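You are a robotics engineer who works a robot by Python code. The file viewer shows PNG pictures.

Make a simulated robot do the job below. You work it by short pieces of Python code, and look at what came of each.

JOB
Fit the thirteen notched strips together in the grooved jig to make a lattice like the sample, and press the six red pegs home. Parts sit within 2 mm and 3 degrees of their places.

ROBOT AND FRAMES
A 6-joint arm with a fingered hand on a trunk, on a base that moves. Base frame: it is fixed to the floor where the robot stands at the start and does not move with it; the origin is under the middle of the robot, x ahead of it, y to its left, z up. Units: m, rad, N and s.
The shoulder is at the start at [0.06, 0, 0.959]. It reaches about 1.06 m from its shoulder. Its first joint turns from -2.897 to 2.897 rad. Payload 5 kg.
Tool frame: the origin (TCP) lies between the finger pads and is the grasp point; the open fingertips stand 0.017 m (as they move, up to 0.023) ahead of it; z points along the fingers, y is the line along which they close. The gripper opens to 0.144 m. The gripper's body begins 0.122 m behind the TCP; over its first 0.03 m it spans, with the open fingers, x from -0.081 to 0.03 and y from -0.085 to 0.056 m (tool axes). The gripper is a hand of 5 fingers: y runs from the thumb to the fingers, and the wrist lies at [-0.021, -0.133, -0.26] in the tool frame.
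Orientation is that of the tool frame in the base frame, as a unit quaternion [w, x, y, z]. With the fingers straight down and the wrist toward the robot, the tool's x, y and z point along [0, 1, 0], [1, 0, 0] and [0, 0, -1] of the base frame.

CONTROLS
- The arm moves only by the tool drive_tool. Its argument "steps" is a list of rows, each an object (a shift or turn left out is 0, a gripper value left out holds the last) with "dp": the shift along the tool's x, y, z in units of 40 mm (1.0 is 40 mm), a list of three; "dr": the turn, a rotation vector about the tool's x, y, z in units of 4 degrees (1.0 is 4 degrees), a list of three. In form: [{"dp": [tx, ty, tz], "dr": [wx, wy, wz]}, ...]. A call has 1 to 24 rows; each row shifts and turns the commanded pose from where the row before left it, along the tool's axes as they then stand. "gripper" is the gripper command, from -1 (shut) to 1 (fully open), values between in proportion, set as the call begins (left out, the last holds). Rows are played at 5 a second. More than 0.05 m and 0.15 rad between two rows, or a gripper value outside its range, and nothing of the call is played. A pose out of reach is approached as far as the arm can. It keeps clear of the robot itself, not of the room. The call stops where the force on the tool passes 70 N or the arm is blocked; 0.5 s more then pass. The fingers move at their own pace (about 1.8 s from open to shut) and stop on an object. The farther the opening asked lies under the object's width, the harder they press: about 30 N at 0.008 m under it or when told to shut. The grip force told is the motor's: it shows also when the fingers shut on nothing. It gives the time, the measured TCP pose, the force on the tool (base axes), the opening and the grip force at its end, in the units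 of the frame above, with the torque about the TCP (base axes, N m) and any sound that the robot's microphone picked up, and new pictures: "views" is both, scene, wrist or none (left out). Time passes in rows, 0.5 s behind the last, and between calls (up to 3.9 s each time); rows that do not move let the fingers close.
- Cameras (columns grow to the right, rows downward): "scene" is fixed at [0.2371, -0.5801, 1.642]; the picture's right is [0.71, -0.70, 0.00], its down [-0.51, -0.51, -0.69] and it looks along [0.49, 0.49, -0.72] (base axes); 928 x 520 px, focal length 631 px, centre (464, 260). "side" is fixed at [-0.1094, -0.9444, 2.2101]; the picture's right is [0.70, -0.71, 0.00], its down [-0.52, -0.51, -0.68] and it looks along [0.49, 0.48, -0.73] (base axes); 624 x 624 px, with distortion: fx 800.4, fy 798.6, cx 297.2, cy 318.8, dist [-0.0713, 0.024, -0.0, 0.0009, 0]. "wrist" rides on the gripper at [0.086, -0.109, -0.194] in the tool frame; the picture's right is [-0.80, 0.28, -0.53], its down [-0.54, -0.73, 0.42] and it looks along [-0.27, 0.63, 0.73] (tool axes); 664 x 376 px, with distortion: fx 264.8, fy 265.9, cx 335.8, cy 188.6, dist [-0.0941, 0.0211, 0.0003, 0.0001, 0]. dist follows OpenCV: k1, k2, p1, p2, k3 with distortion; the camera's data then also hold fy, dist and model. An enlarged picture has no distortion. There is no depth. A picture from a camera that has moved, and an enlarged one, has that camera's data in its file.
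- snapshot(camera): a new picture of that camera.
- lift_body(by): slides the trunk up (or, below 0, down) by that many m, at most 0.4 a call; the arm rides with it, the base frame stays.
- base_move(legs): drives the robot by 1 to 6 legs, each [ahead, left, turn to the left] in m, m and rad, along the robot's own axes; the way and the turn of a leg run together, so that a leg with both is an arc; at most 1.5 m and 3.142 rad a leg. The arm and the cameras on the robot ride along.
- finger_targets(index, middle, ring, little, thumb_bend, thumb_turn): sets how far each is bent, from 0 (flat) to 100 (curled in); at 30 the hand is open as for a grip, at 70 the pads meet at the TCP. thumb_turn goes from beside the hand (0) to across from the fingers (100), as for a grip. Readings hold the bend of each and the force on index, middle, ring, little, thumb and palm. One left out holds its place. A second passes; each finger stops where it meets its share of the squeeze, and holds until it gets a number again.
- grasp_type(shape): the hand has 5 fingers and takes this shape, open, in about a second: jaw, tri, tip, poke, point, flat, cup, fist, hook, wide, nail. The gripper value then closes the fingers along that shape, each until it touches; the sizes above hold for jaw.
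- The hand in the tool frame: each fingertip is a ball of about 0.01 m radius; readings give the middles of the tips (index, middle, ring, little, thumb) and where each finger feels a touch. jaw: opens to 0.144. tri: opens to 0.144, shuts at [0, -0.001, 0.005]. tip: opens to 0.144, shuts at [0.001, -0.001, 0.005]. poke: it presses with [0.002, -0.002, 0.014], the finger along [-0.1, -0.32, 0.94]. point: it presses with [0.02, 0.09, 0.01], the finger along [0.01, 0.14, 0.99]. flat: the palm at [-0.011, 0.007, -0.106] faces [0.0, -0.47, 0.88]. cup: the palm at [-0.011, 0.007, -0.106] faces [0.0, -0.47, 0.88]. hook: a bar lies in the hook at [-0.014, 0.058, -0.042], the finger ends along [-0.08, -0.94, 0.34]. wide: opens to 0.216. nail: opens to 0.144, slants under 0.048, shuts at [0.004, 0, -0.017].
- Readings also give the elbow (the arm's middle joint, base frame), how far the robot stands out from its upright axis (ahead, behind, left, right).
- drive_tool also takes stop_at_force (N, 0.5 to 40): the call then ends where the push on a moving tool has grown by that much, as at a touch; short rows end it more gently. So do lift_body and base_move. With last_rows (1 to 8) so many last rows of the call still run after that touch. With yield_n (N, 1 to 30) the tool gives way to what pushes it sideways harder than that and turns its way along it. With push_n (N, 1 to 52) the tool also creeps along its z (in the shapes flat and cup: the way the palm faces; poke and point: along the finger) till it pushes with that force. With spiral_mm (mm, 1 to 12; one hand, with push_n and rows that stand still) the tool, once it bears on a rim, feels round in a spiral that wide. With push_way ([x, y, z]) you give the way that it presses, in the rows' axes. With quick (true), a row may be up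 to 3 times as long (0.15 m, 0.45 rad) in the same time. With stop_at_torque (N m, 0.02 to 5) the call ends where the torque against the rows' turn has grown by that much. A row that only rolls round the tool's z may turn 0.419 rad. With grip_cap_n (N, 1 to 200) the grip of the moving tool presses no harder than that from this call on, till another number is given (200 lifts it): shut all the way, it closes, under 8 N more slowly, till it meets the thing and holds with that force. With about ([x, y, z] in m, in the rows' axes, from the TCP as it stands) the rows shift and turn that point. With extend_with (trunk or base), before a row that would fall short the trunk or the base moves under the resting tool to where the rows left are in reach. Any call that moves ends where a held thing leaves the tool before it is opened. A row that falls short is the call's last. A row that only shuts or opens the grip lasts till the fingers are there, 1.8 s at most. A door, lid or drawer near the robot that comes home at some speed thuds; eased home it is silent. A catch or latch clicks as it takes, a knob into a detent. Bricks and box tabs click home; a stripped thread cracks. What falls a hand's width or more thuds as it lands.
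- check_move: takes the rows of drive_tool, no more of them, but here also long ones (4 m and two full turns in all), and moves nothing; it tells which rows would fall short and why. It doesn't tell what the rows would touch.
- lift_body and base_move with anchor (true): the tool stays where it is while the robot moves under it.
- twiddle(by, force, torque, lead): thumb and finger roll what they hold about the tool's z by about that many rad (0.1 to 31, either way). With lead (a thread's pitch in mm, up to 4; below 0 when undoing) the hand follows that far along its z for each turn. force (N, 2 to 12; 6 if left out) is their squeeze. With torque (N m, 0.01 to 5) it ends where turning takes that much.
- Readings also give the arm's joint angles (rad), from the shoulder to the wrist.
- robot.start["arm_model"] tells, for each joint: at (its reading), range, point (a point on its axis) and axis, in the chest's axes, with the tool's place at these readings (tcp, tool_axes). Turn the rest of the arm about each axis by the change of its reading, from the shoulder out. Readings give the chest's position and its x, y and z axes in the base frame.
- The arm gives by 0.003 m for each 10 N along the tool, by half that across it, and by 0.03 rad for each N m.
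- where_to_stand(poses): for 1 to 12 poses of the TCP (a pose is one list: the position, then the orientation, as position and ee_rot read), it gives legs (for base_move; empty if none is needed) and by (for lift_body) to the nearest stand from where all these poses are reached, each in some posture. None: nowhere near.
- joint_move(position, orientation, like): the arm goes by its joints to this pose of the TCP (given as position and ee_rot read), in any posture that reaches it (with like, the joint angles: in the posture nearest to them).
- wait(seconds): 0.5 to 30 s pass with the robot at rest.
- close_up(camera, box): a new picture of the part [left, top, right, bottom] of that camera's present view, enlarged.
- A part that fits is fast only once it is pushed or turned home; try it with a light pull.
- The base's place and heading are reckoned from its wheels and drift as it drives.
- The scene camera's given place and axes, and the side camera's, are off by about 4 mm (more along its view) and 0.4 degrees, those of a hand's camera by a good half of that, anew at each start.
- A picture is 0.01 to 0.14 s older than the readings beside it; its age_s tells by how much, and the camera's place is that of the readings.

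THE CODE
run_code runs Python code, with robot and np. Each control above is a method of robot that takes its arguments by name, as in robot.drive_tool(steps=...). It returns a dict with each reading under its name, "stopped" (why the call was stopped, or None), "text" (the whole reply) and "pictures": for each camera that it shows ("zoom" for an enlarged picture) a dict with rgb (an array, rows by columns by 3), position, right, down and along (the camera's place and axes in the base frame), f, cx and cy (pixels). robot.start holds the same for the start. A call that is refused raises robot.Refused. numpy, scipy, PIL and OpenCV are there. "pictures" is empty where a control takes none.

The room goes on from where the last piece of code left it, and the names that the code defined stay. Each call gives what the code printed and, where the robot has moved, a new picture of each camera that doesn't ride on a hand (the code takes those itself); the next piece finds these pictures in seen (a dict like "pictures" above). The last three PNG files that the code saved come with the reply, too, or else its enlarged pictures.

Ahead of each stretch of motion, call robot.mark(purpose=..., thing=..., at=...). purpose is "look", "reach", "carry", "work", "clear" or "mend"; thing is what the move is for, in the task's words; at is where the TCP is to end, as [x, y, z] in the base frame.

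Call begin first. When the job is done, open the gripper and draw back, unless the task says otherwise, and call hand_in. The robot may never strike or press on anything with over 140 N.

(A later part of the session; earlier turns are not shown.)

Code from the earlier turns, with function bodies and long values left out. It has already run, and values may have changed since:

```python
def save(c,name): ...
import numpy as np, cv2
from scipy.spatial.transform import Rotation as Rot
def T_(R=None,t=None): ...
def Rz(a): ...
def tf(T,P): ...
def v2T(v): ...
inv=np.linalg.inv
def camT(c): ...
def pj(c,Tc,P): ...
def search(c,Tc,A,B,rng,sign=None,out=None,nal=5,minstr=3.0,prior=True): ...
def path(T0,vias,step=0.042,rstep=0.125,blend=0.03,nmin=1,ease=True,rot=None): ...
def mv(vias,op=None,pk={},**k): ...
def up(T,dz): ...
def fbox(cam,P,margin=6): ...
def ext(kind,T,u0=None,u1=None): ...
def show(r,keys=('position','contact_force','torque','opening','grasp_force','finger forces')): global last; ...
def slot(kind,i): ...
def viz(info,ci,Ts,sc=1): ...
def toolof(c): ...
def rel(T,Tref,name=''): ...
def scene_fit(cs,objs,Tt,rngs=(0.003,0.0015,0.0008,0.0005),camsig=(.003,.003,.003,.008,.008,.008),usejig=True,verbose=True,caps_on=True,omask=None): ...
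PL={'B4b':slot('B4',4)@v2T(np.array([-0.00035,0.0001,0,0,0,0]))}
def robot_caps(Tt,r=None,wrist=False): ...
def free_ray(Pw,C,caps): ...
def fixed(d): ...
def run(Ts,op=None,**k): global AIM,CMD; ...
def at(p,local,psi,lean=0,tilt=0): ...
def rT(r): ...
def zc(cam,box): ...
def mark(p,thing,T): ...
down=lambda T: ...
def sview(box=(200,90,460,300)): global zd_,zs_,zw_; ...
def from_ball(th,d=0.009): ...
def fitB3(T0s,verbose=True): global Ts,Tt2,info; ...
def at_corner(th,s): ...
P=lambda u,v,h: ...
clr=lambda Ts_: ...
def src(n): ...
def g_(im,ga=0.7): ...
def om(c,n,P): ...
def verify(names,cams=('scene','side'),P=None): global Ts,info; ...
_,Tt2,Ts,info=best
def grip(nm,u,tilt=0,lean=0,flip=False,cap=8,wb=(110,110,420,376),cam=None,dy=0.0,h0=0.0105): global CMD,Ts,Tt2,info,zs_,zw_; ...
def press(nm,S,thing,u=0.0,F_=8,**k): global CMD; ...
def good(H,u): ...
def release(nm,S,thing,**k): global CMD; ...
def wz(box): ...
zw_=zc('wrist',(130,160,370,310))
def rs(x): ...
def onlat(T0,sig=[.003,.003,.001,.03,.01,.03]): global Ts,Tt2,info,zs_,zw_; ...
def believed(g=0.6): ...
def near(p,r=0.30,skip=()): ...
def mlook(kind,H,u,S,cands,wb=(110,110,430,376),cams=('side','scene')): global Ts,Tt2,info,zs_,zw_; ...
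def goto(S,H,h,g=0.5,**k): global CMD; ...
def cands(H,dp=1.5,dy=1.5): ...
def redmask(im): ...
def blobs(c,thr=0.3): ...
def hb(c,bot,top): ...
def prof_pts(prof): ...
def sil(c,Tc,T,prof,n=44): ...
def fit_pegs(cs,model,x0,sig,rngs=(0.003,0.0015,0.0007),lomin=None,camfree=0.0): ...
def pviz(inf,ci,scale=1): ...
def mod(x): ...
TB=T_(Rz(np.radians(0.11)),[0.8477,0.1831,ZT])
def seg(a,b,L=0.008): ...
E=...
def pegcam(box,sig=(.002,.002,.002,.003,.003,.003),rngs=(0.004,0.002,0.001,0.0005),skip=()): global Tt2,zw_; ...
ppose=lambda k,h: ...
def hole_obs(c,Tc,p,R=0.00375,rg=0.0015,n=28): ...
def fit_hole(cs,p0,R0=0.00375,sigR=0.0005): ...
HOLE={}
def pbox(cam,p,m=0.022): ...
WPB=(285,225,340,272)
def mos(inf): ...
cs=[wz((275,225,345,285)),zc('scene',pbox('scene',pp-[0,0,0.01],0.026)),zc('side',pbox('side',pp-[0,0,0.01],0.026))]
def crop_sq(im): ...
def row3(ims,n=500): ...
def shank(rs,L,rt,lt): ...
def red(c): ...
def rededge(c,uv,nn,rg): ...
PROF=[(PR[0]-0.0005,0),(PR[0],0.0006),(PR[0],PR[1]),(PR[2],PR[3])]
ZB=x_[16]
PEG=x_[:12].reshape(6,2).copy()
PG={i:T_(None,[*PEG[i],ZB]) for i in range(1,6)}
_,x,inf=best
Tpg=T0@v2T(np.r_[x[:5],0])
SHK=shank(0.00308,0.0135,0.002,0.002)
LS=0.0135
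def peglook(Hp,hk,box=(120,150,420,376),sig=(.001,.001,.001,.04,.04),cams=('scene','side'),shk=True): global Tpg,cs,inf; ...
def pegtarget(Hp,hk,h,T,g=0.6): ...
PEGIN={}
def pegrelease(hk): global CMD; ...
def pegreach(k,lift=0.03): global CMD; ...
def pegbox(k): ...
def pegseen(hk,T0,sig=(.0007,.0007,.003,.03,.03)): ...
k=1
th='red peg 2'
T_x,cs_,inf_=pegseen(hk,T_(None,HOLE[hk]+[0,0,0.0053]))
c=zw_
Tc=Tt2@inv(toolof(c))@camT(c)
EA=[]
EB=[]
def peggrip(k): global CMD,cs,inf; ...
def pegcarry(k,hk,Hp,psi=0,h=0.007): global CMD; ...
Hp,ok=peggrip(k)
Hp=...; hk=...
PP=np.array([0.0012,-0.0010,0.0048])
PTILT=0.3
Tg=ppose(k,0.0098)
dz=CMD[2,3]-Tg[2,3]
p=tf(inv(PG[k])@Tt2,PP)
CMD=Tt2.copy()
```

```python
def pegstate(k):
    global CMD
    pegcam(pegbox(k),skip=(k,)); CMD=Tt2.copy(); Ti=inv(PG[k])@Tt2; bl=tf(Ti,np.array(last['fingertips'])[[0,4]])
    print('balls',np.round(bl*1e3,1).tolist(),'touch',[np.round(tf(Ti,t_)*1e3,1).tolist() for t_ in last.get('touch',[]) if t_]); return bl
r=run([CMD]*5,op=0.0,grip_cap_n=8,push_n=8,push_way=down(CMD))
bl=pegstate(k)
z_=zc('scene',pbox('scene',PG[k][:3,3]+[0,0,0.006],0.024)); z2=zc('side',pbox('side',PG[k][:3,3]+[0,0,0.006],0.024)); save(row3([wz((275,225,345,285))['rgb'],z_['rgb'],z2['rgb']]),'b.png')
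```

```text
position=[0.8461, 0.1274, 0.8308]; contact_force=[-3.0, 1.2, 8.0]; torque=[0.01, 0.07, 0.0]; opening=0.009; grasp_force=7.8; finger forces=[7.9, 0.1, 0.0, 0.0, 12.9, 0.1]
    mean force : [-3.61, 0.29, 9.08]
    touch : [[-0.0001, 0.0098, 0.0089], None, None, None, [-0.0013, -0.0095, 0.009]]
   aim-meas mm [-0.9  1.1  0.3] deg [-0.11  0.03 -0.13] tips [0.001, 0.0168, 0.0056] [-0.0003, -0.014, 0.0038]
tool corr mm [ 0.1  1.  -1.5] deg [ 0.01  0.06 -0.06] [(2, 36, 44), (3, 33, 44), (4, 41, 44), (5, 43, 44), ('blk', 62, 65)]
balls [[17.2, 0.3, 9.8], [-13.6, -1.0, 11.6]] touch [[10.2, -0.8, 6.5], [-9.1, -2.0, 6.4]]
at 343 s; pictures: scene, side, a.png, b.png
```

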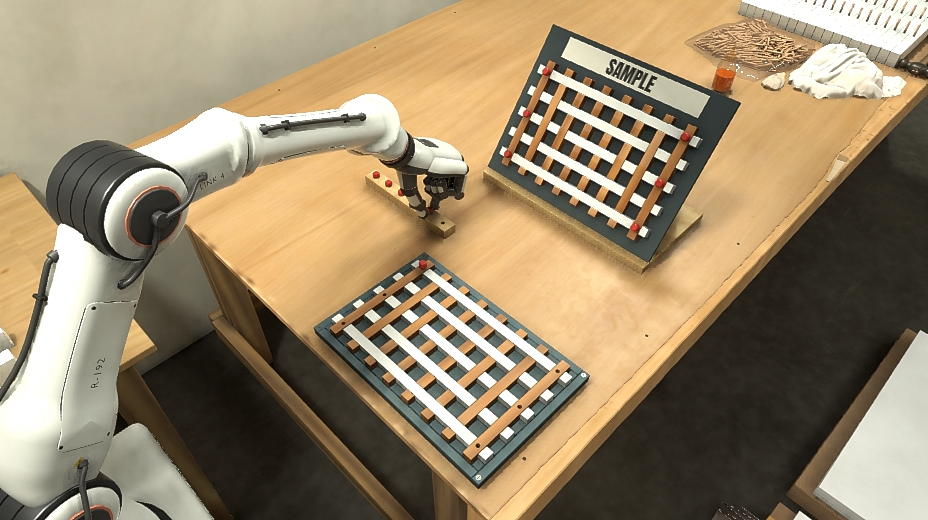

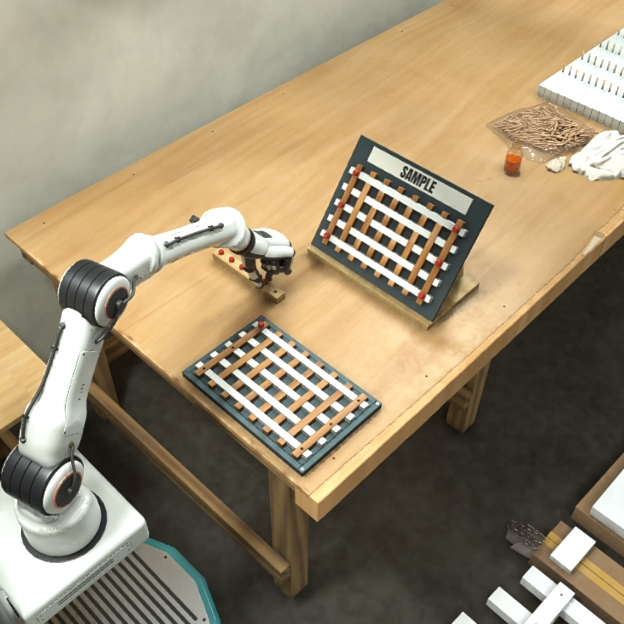

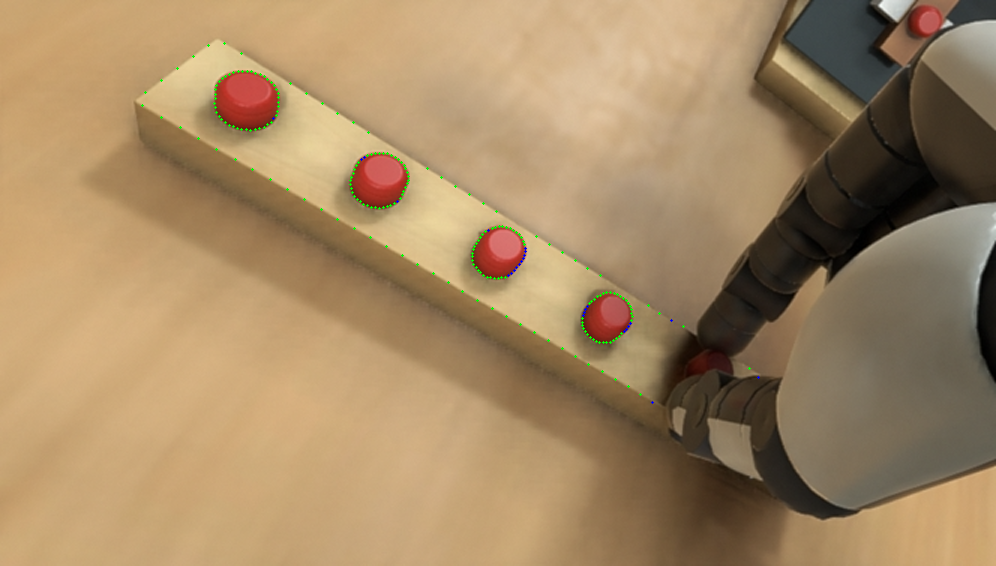

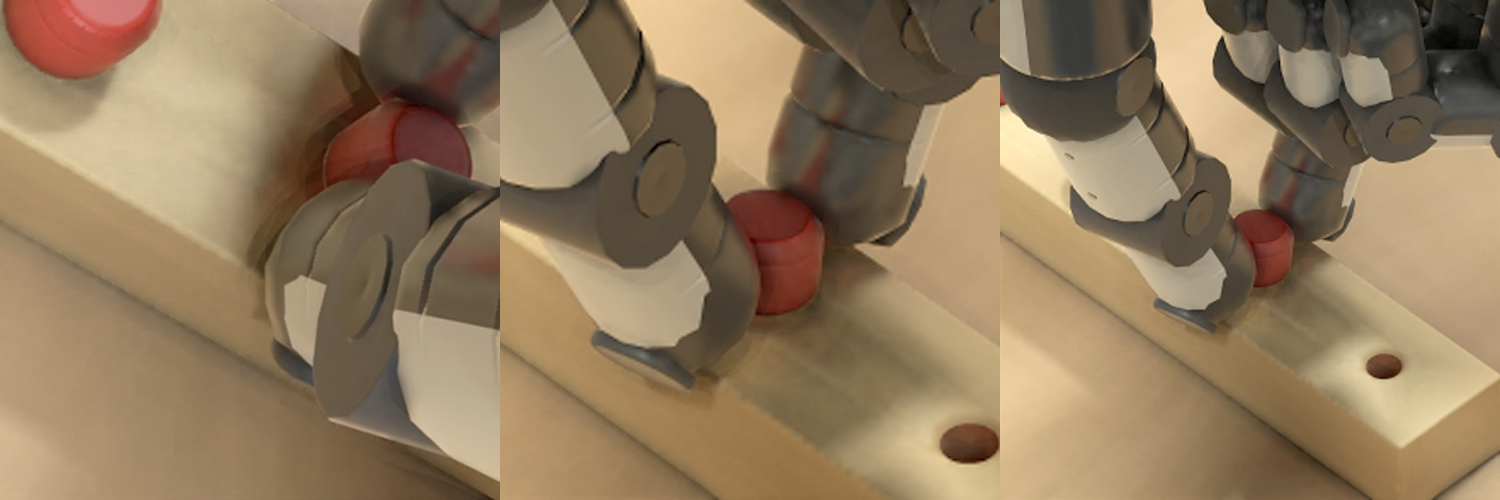

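```python
def heldpeg(T0,sig=(.001,.001,.001,.06,.06),shk=False):
    global cs,inf
    cs=[wz(WPB),zc('scene',pbox('scene',T0[:3,3]+[0,0,0.003],0.02)),zc('side',pbox('side',T0[:3,3]+[0,0,0.003],0.02))]
    x,inf=fit_pegs(cs,lambda x:[(T0@v2T(np.r_[x,0]),p_) for p_ in (PROF,SHK)[:1+shk]],np.zeros(5),sig,rngs=(0.002,0.001,0.0006)); T=T0@v2T(np.r_[x,0])
    print('peg',np.round(x[:3]*1e3,2),'axis',np.round(np.degrees(T[:2,2]),1),[(o[0],int((np.abs(e)<0.00025).sum()),len(e)) for o,e in zip(inf['obs'],inf['e'])])
    Ti=inv(T)@Tt2; print('balls in peg',np.round(tf(Ti,np.array(last['fingertips'])[[0,4]])*1e3,1).tolist(),'touch',[np.round(tf(Ti,t_)*1e3,1).tolist() for t_ in last.get('touch',[]) if t_])
    save(row3([pviz(inf,i,2) for i in range(3)]),'b.png'); return T
Tpg=heldpeg(PG[k])
```

```text
peg [ 0.98 -0.89  1.03] axis [ 6.9 -1.1] [(0, 15, 17), (1, 22, 23), (2, 24, 24)]
balls in peg [[15.1, 1.4, 10.6], [-15.7, 0.1, 8.7]] touch [[8.5, 0.2, 6.5], [-10.6, -1.0, 4.1]]
at 343 s; pictures: b.png
```

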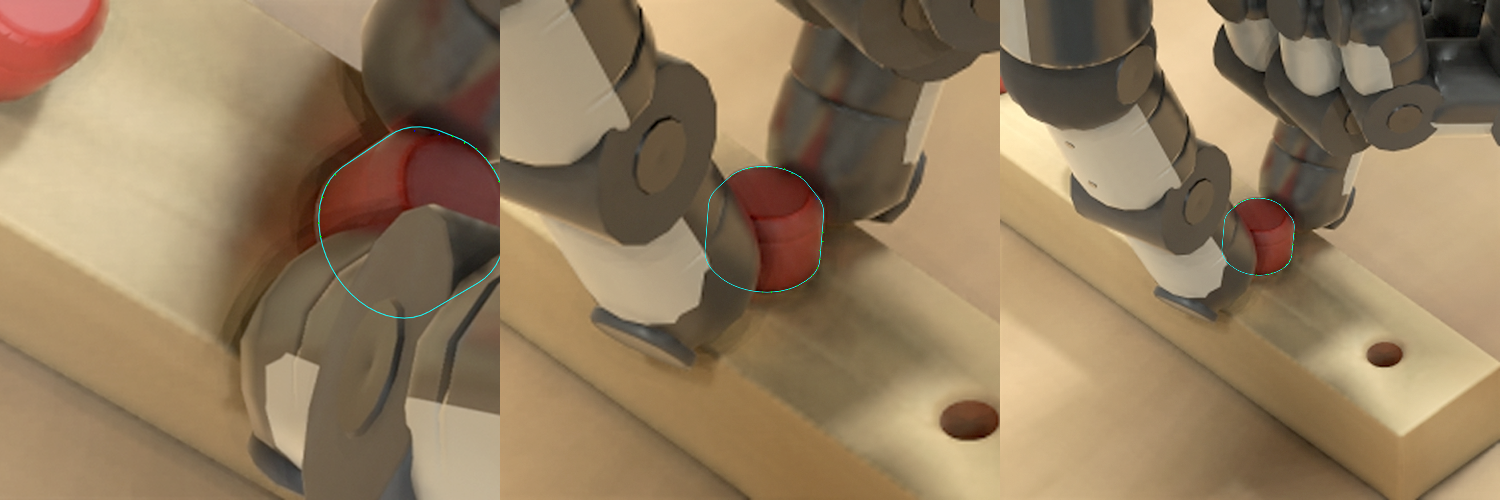

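```python
Hp=inv(Tt2)@Tpg; CMD=Tt2.copy(); mark('carry',th,at(HOLE[7,2]+[0,0,0.015],PP,0,0,PTILT))
def sft(T,d): T=T.copy(); T[:3,3]+=d; return T
r=run([sft(CMD,d_) for d_ in ([-0.0006,0.0002,0.002],[-0.0012,0.0004,0.004],[-0.0012,0.0004,0.006],[-0.0012,0.0004,0.008],[-0.0012,0.0004,0.010])])
pegcam(pegbox(k),skip=(k,)); CMD=Tt2.copy()
if last['opening']>0.007: Tpg=heldpeg(Tt2@Hp); print((Tpg[:3,3]-PG[k][:3,3])*1e3)
```

```text
position=[0.843, 0.1266, 0.8369]; contact_force=[-0.4, -0.2, 0.7]; torque=[-0.03, -0.01, 0.01]; opening=0.0105; grasp_force=3.7; finger forces=[3.6, 0.1, 0.1, 0.0, 3.3, 0.0]
    touch : [[0.0002, 0.0107, 0.0056], None, None, None, [-0.001, -0.0055, 0.0046]]
   aim-meas mm [ 0.7  3.3 -4.6] deg [ 0.04  0.04 -0.13] tips [0.0005, 0.0175, 0.0058] [0.0003, -0.0134, 0.0041]
tool corr mm [-0.3  0.1  0.3] deg [ 0.03  0.01 -0.02] [(2, 35, 44), (3, 35, 44), (4, 38, 44), (5, 41, 44), ('blk', 63, 66)]
peg [1.01 0.17 0.13] axis [ 9.1 -0.3] [(0, 17, 18), (1, 21, 23), (2, 23, 23)]
balls in peg [[14.4, 0.6, 11.0], [-16.4, 0.4, 7.7]] touch [[7.6, 0.3, 10.1], [-8.5, -0.9, 8.5]]
[ 0.4255 -0.6724  7.1054]
at 345 s; pictures: scene, side, a.png, b.png
```

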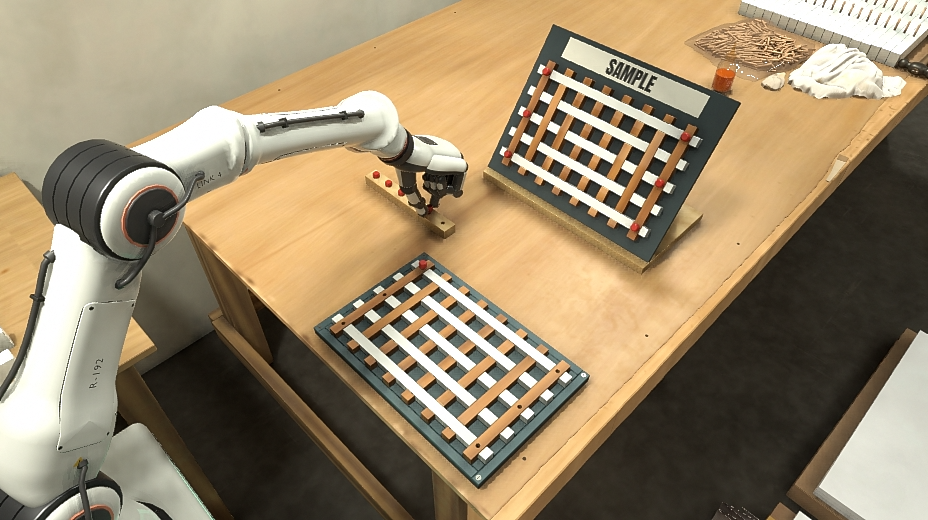

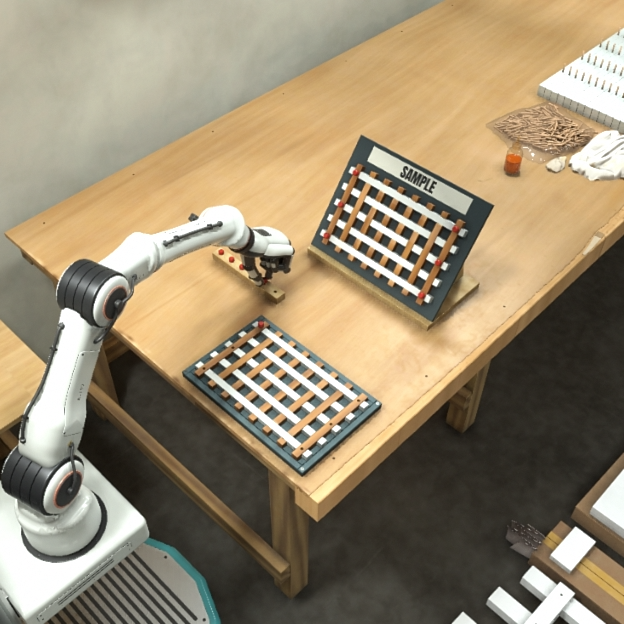

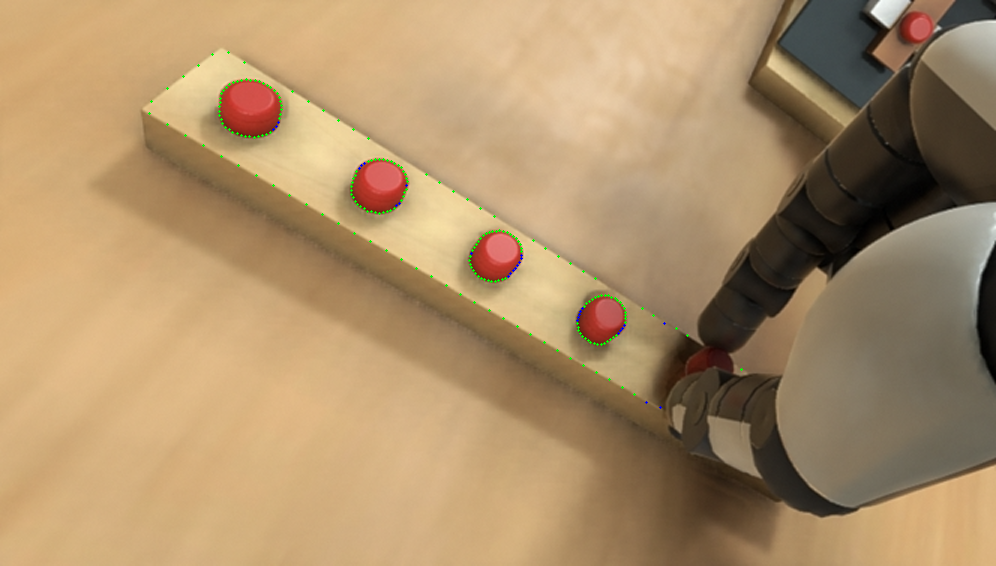

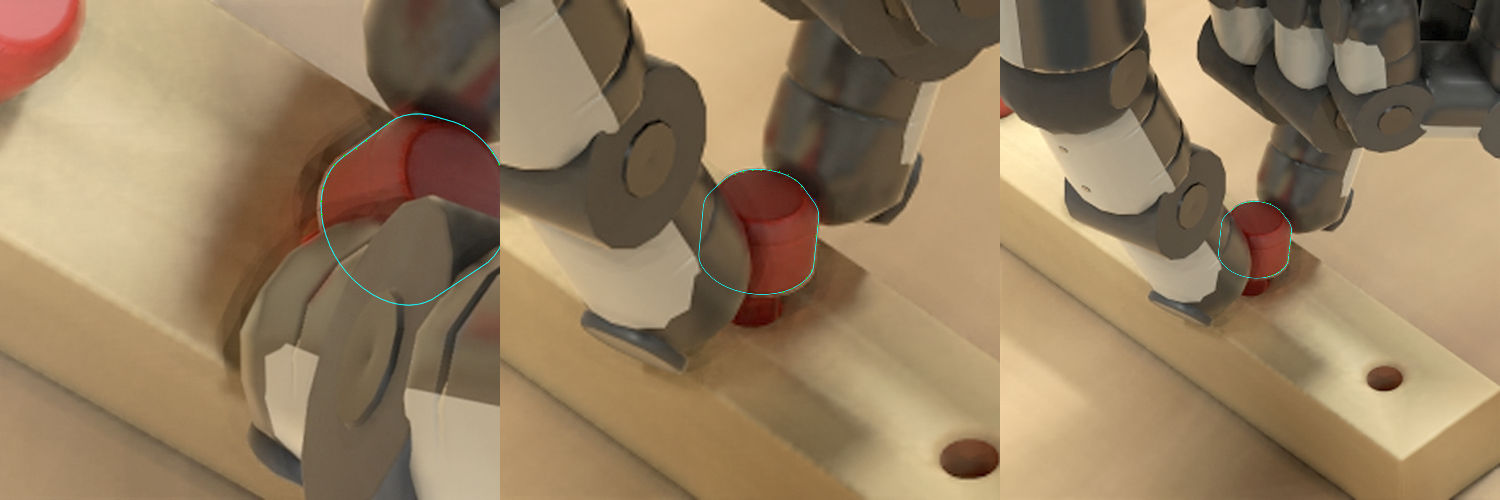

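```python
Hp=inv(Tt2)@Tpg; CMD=Tt2.copy()
r=run([sft(CMD,d_) for d_ in ([0.0006,0.0002,0.002],[0.0012,0.0004,0.0038],[0.0015,0.0005,0.005])])
pegcam(pegbox(k),skip=(k,)); CMD=Tt2.copy()
if last['opening']>0.007: Tpg=heldpeg(Tt2@Hp); print((Tpg[:3,3]-PG[k][:3,3])*1e3,(tf(Tpg,[0,0,-LS])-PG[k][:3,3])*1e3)
```

```text
position=[0.8461, 0.128, 0.8406]; contact_force=[-0.8, -0.1, -0.3]; torque=[-0.02, -0.01, 0.0]; opening=0.0105; grasp_force=3.8; finger forces=[3.4, 0.1, 0.0, 0.0, 3.2, 0.0]
    touch : [[-0.0001, 0.0102, 0.0055], None, None, None, [-0.0014, -0.0045, 0.0054]]
   aim-meas mm [-0.5  1.3 -2. ] deg [-0.14 -0.02 -0.15] tips [0.0005, 0.0175, 0.0058] [0.0003, -0.0134, 0.0041]
tool corr mm [0.1 0.7 0.8] deg [0.06 0.02 0.01] [(2, 35, 44), (3, 32, 44), (4, 33, 44), (5, 41, 44), ('blk', 63, 67)]
peg [-0.   -0.08 -0.01] axis [8.9 0.2] [(0, 21, 21), (1, 23, 25), (2, 24, 26)]
balls in peg [[14.4, 0.6, 10.9], [-16.4, 0.4, 7.8]] touch [[7.2, -0.0, 10.1], [-7.4, -1.3, 7.9]]
[ 1.9719  0.4895 10.7081] [-0.1354  0.4418 -2.6263]
at 346 s; pictures: scene, side, a.png, b.png
```

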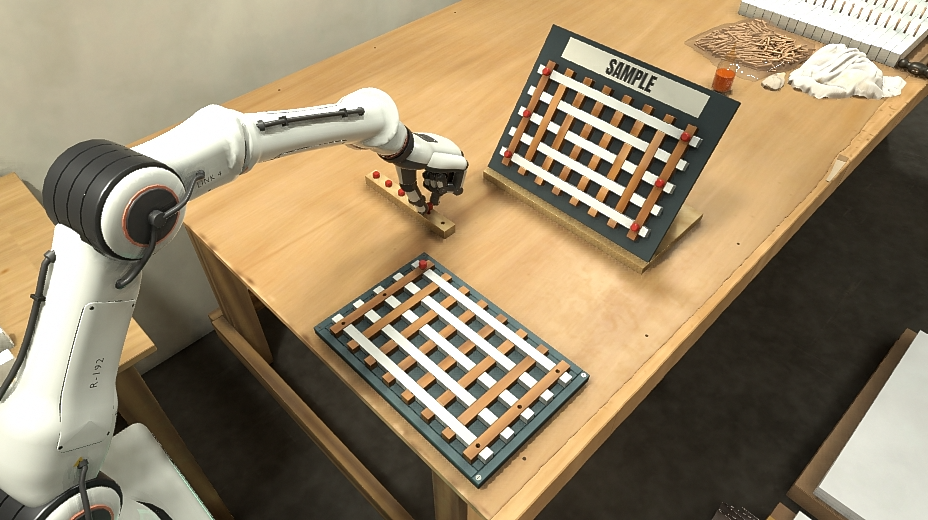

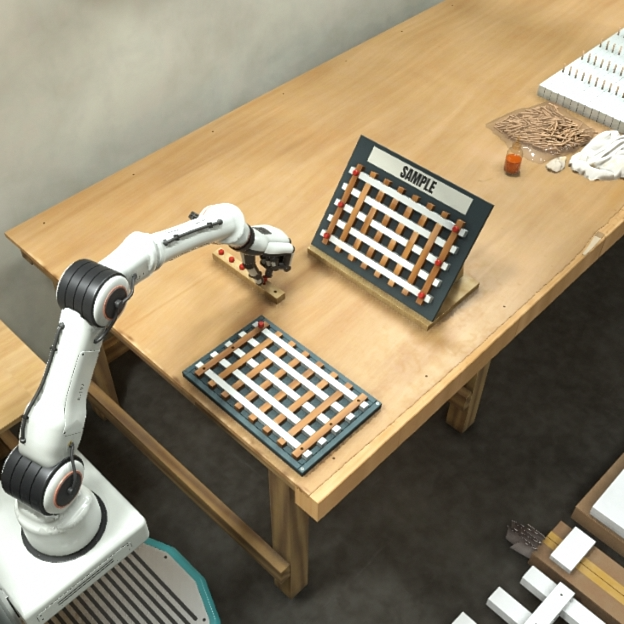

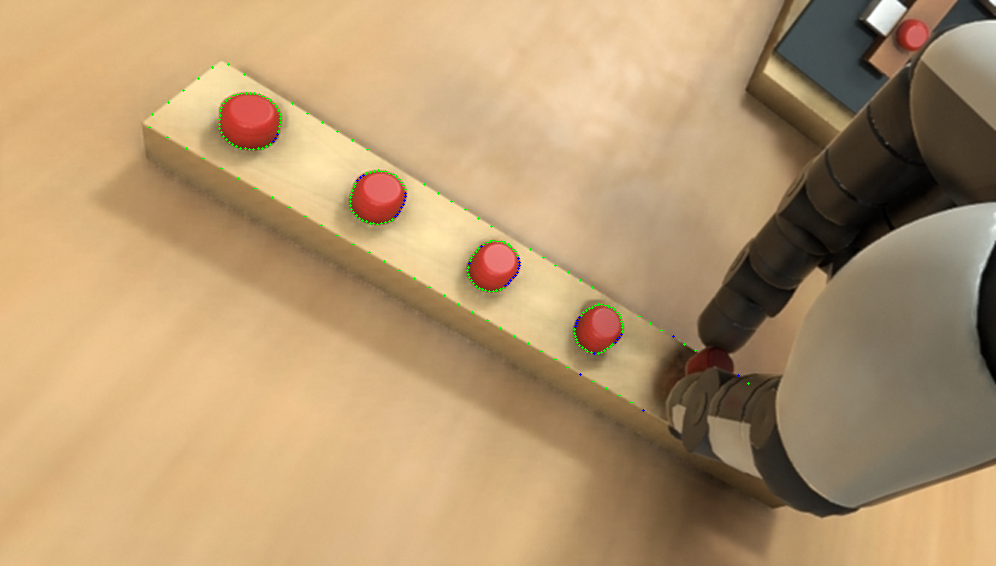

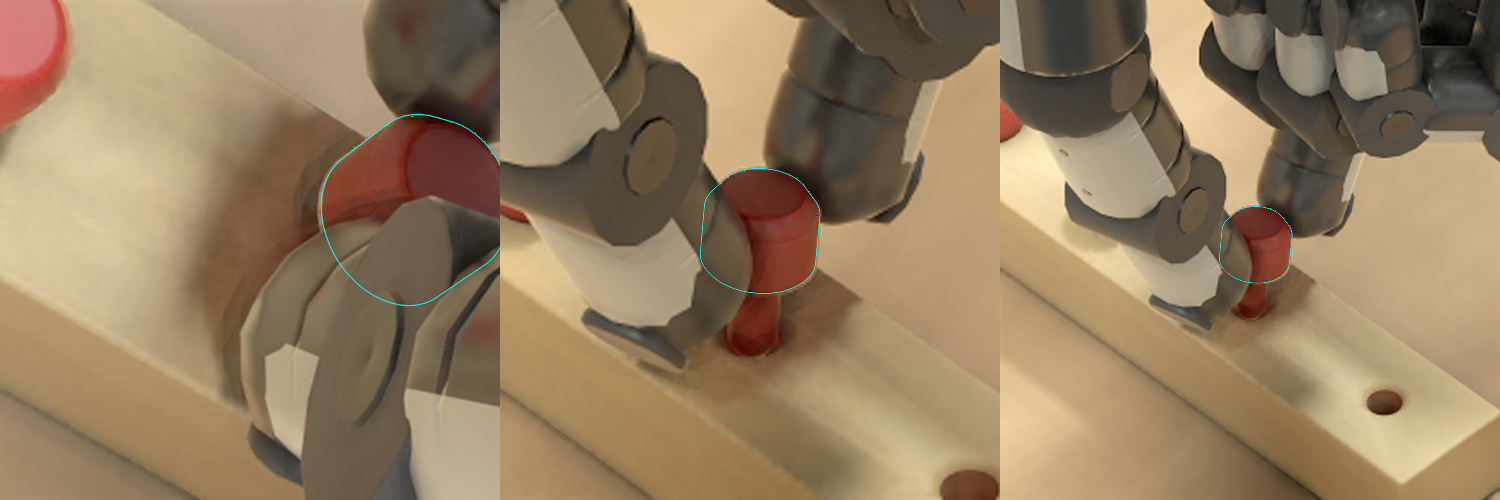

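```python
Hp=inv(Tt2)@Tpg
def pegcarry(k,hk,Hp,psi=0,h=0.008,g=0.8):
    global CMD
    T0=T_(Rz(np.radians(psi)),[0,0,0])@CMD; Tp=pegtarget(Hp,hk,0.0,T0,g=g); mark('carry',th,up(Tp,-0.008))
    out=(CMD@Hp)[2,3]-ZB; a_=up(CMD,0.019-out); b_=up(CMD,0.042-out); c_=up(Tp,0.025); d_=c_[:3,3]-b_[:3,3]; d_[2]=0; d_/=np.linalg.norm(d_); b_[:3,3]+=d_*0.01; c_[:3,3]-=d_*0.015
    r=run(path(CMD,[a_,b_,c_,up(Tp,h)],step=0.024,blend=0.009))
    if not r['stopped']: PG.pop(k)
    return not r['stopped']
hk=(7,2)
if pegcarry(k,hk,Hp): Hp=peglook(Hp,hk)
```

```text
position=[0.6414, 0.0199, 0.858]; contact_force=[-0.4, 0.7, -0.3]; torque=[0.04, -0.02, 0.01]; opening=0.0094; grasp_force=3.8; finger forces=[3.1, 0.0, 0.1, 0.0, 3.0, 0.0]
    touch : [[0.0007, 0.0099, 0.0068], None, None, None, [-0.0002, -0.0052, 0.0064]]
   aim-meas mm [1.1 3.  0.6] deg [-0.15  0.02 -0.13] tips [0.0005, 0.0175, 0.0058] [0.0001, -0.0134, 0.0049]
tool corr mm [-0.1  0.7  0.9] deg [ 0.09 -0.14  0.13] wr:B4b 11/13 wr:B4a 14/22 wr:W3 34/41 wr:B3a 10/26 wr:B3b 4/9 wr:W2b 22/33 wr:W2a 60/64 wr:B2a 10/15 wr:B2b 5/7 wr:W1b 10/17 wr:W1a 27/29 wr:B1a 23/40
[(0, 0, 21, 23), (1, 0, 18, 21), (1, 1, 22, 25), (2, 0, 20, 24), (2, 1, 17, 22)]
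tip to hole [-1.46 -0.68  8.55] head base [-1.21 -1.03 22.04] axis [ 1.  -1.5]
at 349 s; pictures: scene, side, a.png, b.png
```

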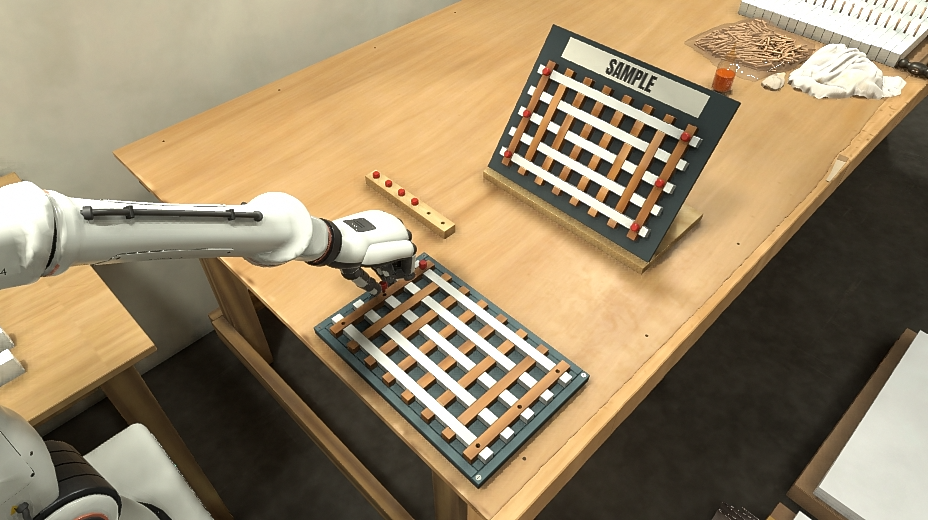

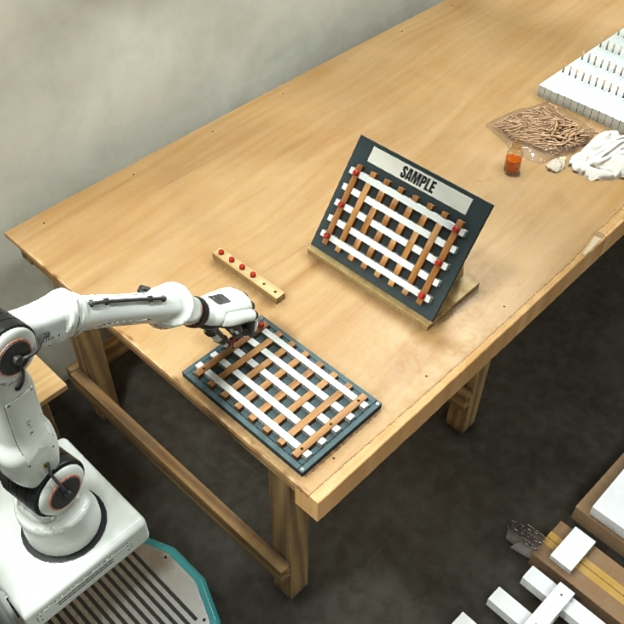

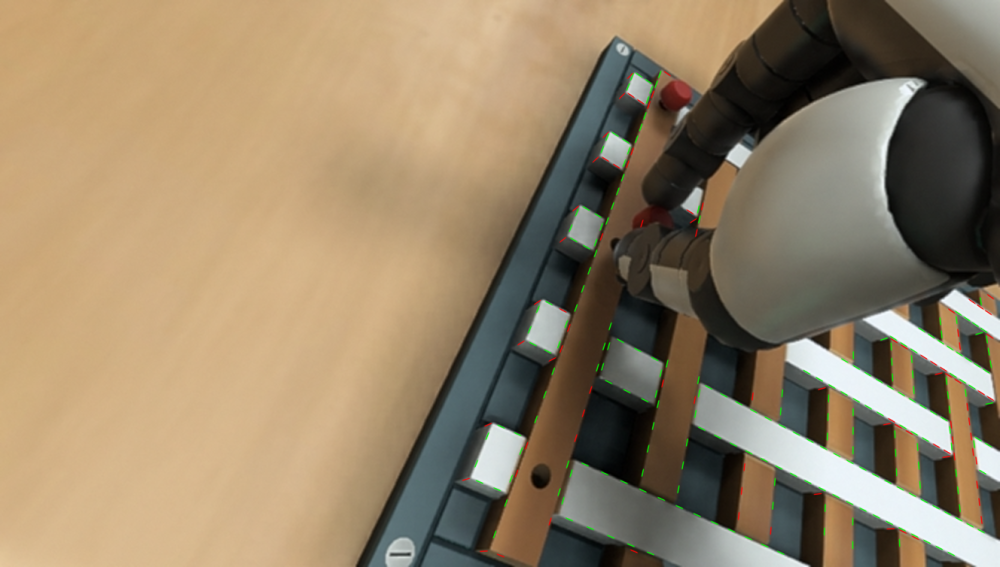

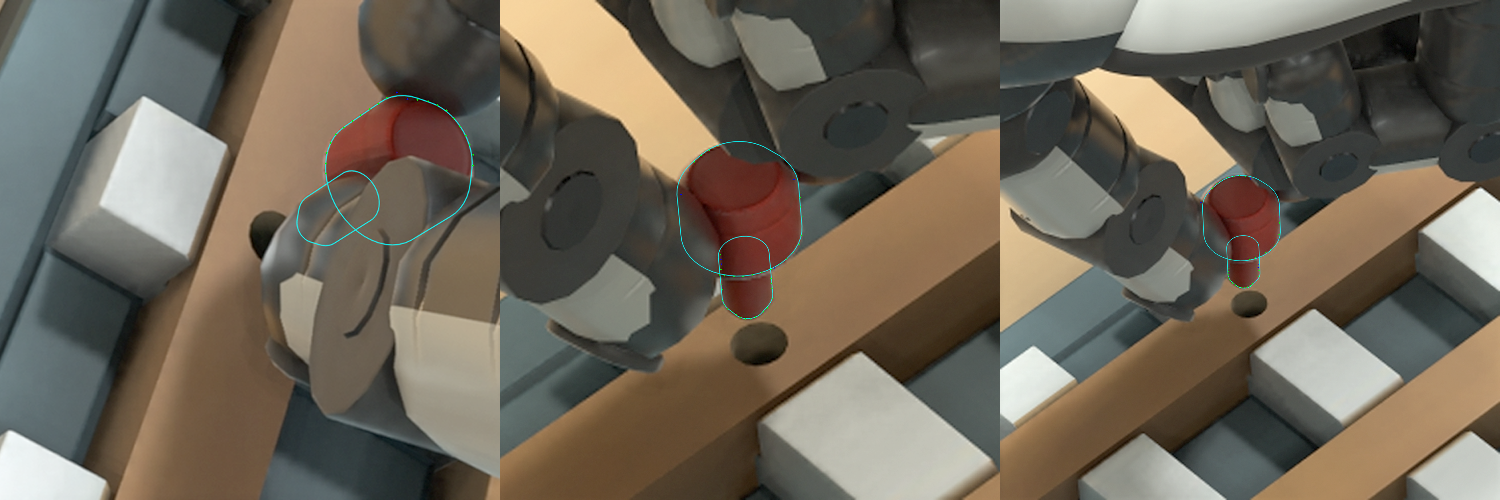

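```python
def rehole(hk):
    p,R_,n_=fit_hole(cs[1:],HOLE[hk],R0=0.00355,sigR=0.0001); print('hole moved',np.round((p-HOLE[hk])*1e3,2),n_)
    if n_[0]>30: HOLE[hk]=p
def pegset(Hp,hk,**k):
    global CMD
    rehole(hk); CMD=believed(0.8); T1=pegtarget(Hp,hk,0.002,CMD,g=0.4); dz=CMD[2,3]-T1[2,3]
    r=run([up(T1,dz*f) for f in (0.65,0.2,0)],stop_at_force=2); Hp=peglook(Hp,hk,**k); d=tf(Tpg,[0,0,-LS])-HOLE[hk]
    if r['stopped'] or np.hypot(d[0],d[1])>0.0022 or d[2]<0.0003: print('halt'); return Hp,False
    CMD=believed(0.85); T1=pegtarget(Hp,hk,min(0.0012,d[2]),CMD,g=0.0)
    r=run([T1]+[up(T1,-d_) for d_ in (0.0015,0.004,0.007,0.0095)],stop_at_force=2.5); Hp=peglook(Hp,hk,**k); d=tf(Tpg,[0,0,-LS])-HOLE[hk]
    if d[2]>-0.0025 or np.hypot(*Tpg[:2,2])>0.12: print('halt: not in'); return Hp,False
    CMD=Tt2.copy(); mark('work',th+': push it into its hole',up(CMD,-0.004))
    r=run([up(CMD,-d_) for d_ in (0.002,0.004,0.005,0.005,0.005)],push_n=6,push_way=down(CMD)); Hp=peglook(Hp,hk,sig=(.001,.001,.002,.04,.04),**k); d=tf(Tpg,[0,0,-LS])-HOLE[hk]
    return Hp,d[2]<-0.006
Hp,ok=pegset(Hp,hk); print(ok)
```

```text
hole moved [-0.26 -0.04  0.  ] (56, 56)
   seen-aim mm [-1.2 -0.6 -0.4] deg [ 0.18 -0.07  0.2 ]
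position=[0.644, 0.0213, 0.8516]; contact_force=[0.0, -0.7, 0.2]; torque=[0.0, 0.01, 0.0]; opening=0.0094; grasp_force=3.9; finger forces=[3.1, 0.0, 0.0, 0.0, 3.1, 0.1]
    touch : [[-0.0001, 0.0102, 0.0076], None, None, None, [-0.0011, -0.0058, 0.0061]]
   aim-meas mm [-0.6  0.8  0.2] deg [0.24 0.01 0.08] tips [0.0005, 0.0175, 0.0058] [0.0001, -0.0134, 0.0049]
tool corr mm [0.4 1.1 0.5] deg [ 0.05 -0.13  0.15] wr:B4b 11/13 wr:B4a 12/22 wr:W3 27/40 wr:B3a 13/28 wr:B3b 4/10 wr:W2b 19/33 wr:W2a 59/63 wr:B2a 11/15 wr:B2b 3/4 wr:W1b 11/16 wr:W1a 25/28 wr:B1a 21/37
[(0, 0, 22, 24), (1, 0, 21, 24), (1, 1, 23, 24), (2, 0, 21, 23), (2, 1, 17, 19)]
tip to hole [0.69 0.58 2.83] head base [ 0.8   0.51 16.32] axis [ 0.5 -0.3]
   seen-aim mm [ 0.4  1.  -0. ] deg [-0.01 -0.08  0.02]
STOP: stopped in row 5: the force on the tool changed by as much as was asked; the commanded pos; position=[0.6425, 0.0199, 0.8457]; contact_force=[0.4, 0.6, -0.9]; torque=[-0.02, 0.01, 0.0]; opening=0.011; grasp_force=5.3; finger forces=[4.8, 0.1, 0.1, 0.0, 4.3, 0.1]
    touch : [[-0.0001, 0.0095, 0.0056], None, None, None, [-0.0011, -0.0041, 0.0055]]
   aim-meas mm [0.7 1.9 5.4] deg [ 0.23 -0.05  0.09] tips [0.0009, 0.0167, 0.005] [0.0003, -0.0138, 0.0037]
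tool corr mm [0.4 1.2 0.9] deg [ 0.   -0.13  0.12] wr:B4b 11/13 wr:B4a 15/21 wr:W3 24/38 wr:B3a 13/22 wr:B3b 4/9 wr:W2b 21/29 wr:W2a 56/61 wr:B2a 11/13 wr:B2b 2/2 wr:W1b 10/15 wr:W1a 28/30 wr:B1a 21/34
[(0, 0, 22, 23), (1, 0, 20, 21), (2, 0, 23, 26)]
tip to hole [-0.41 -0.66 -3.81] head base [-0.26 -1.23  9.68] axis [ 0.6 -2.4]
position=[0.6417, 0.02, 0.8432]; contact_force=[-1.1, -0.4, 4.8]; torque=[-0.01, 0.06, 0.02]; opening=0.0108; grasp_force=8.2; finger forces=[7.0, 0.1, 0.1, 0.0, 11.7, 0.0]
    mean force : [-1.05, -0.58, 7.21]
    touch : [[-0.0026, 0.0098, 0.0048], None, None, None, [0.0, -0.0094, 0.0101]]
   aim-meas mm [-0.6  2.5  3.2] deg [ 0.23 -0.09  0.2 ] tips [0.0009, 0.0167, 0.005] [-0.0012, -0.0127, 0.0034]
tool corr mm [-0.1  1.1  0.7] deg [ 0.06 -0.21  0.15] wr:B4b 11/13 wr:B4a 11/22 wr:W3 23/37 wr:B3a 13/20 wr:B3b 6/10 wr:W2b 14/26 wr:W2a 45/58 wr:B2a 8/10 wr:W1b 8/14 wr:W1a 26/30 wr:B1a 11/34
[(0, 0, 8, 13), (1, 0, 14, 18), (2, 0, 22, 26)]
tip to hole [-0.09 -1.89 -5.05] head base [-0.2  -2.32  8.45] axis [-0.5 -1.8]
False
at 352 s; pictures: scene, side, a.png, b.png
```

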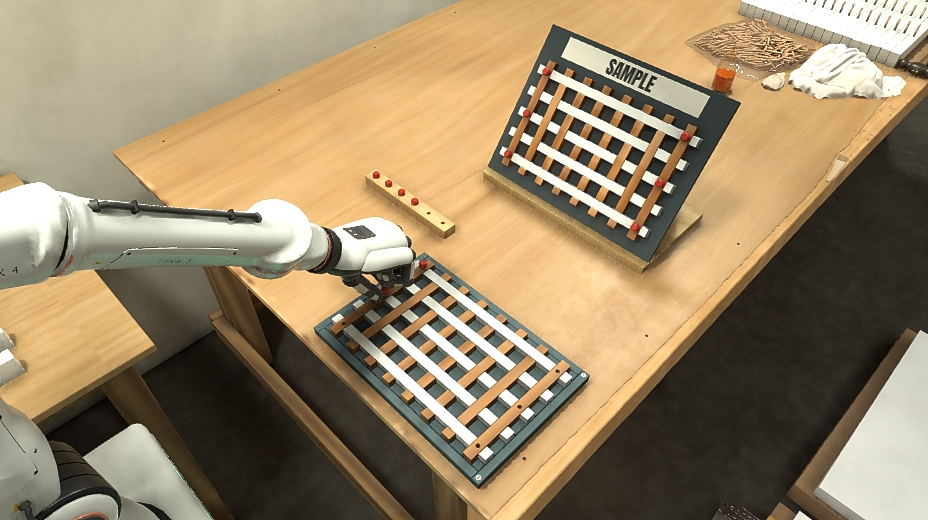

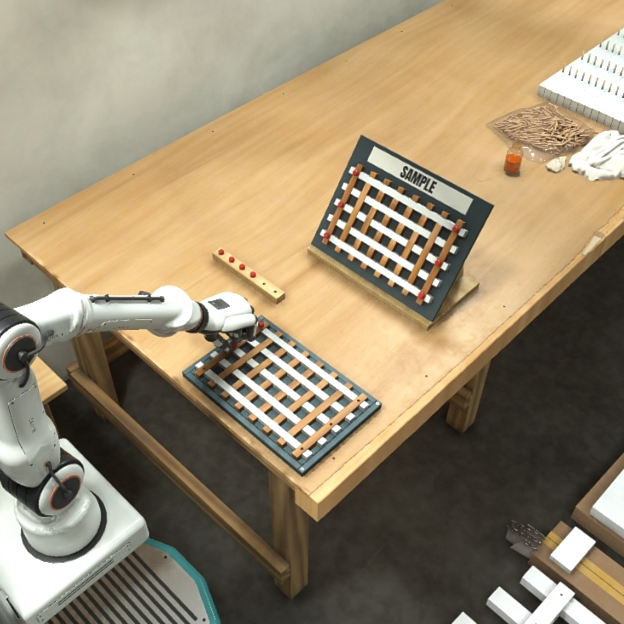

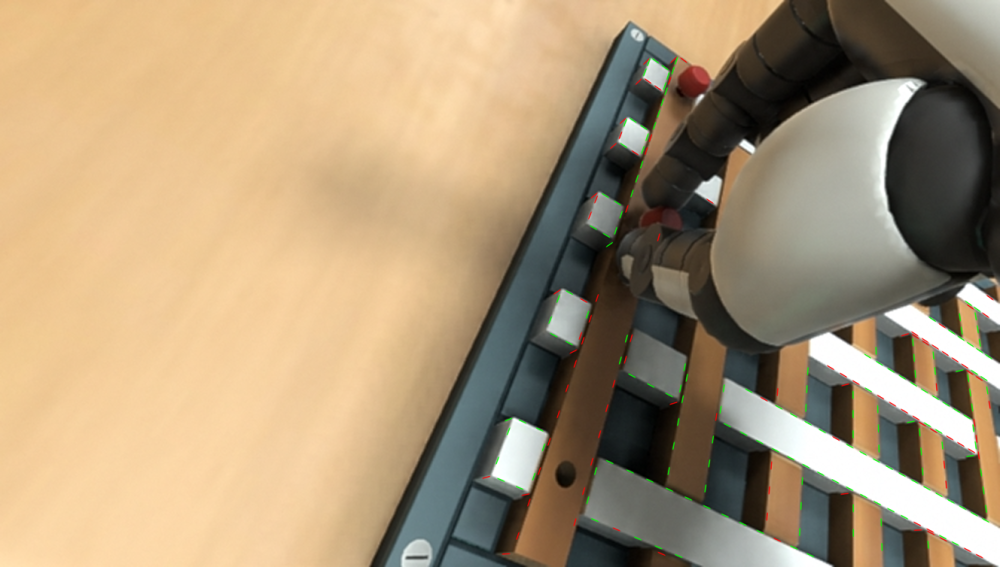

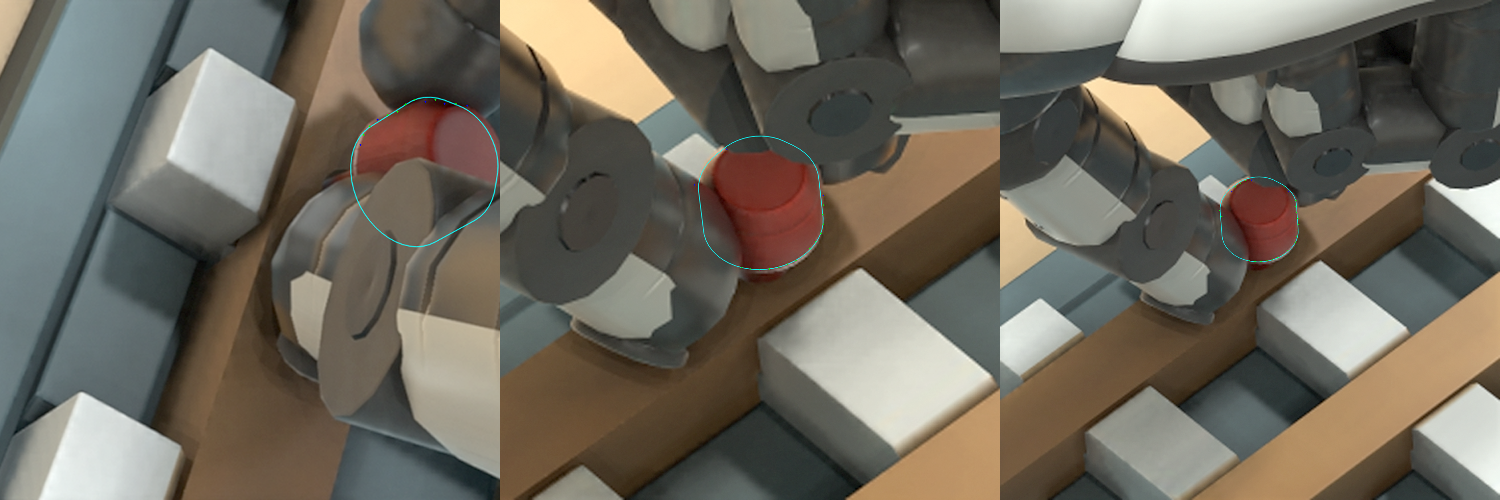

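```python
zw_=zc('wrist',(120,150,420,376)); cs2=[zw_]+[zc(cm,fbox(cm,ext('B1',PL['B1a']),6)) for cm in('side','scene')]
Tt2,Ts,info=scene_fit(cs2,{**fixed({n:T for n,T in PL.items() if n!='B1a'}),'h':('B1',PL['B1a'],[.001,.001,.002,.06,.02,.01],False)},toolof(zw_),camsig=(.002,.002,.002,.003,.003,.003),usejig=False,rngs=(0.003,0.0015,0.001,0.0005))
rel(Ts['h'],slot('B1',7),'B1a'); save(viz(info,2,Ts),'a.png')
for ax in (0,-0.1,-0.2):
    T_x=heldpeg(T_(Rot.from_rotvec([-ax,0,0]).as_matrix(),Tpg[:3,3]),sig=(.001,.001,.001,.15,.15)); print((T_x[:3,3]-HOLE[hk])*1e3,(tf(T_x,[0,0,-LS])-HOLE[hk])*1e3)
```

```text
tool corr mm [-0.2  1.1  0.8] deg [ 0.03 -0.2   0.13] wr:B4b 9/13 wr:B4a 12/22 wr:W3 27/37 wr:B3a 13/20 wr:B3b 6/10 wr:W2b 18/26 wr:W2a 49/58 wr:B2a 8/10 wr:W1b 9/14 wr:W1a 26/30 wr:h 22/34 si:h 32/32 sc:h 33/33
B1a along -0.33 across -0.17 up 0.13 mm; roll 0.50 pitch(+u down) -0.01 yaw -0.02 deg
peg [0.14 0.17 0.72] axis [-3.3 -8.6] [(0, 19, 24), (1, 15, 18), (2, 17, 22)]
balls in peg [[15.1, 3.6, 6.7], [-14.4, 1.4, 6.6]] touch [[8.2, 0.1, 7.0], [-10.6, 1.6, 0.0]]
[-0.0555 -2.1407  9.165 ] [ 0.7241 -0.106  -4.158 ]
peg [0.23 0.3  0.74] axis [-5.2 -9.1] [(0, 19, 24), (1, 16, 20), (2, 19, 25)]
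balls in peg [[15.2, 3.7, 6.1], [-14.3, 1.4, 7.0]] touch [[8.3, 0.1, 6.7], [-10.7, 1.5, 0.3]]
[ 0.0362 -2.0948  9.2087] [ 1.252   0.0552 -4.0634]
peg [0.2  0.29 0.71] axis [-4.5 -8.1] [(0, 20, 24), (1, 15, 18), (2, 18, 25)]
balls in peg [[15.1, 3.7, 6.4], [-14.3, 1.3, 6.8]] touch [[8.3, 0.1, 6.8], [-10.7, 1.5, 0.2]]
[ 0.0078 -2.1725  9.1968] [ 1.0683 -0.2531 -4.1239]
at 352 s; pictures: a.png, b.png
```

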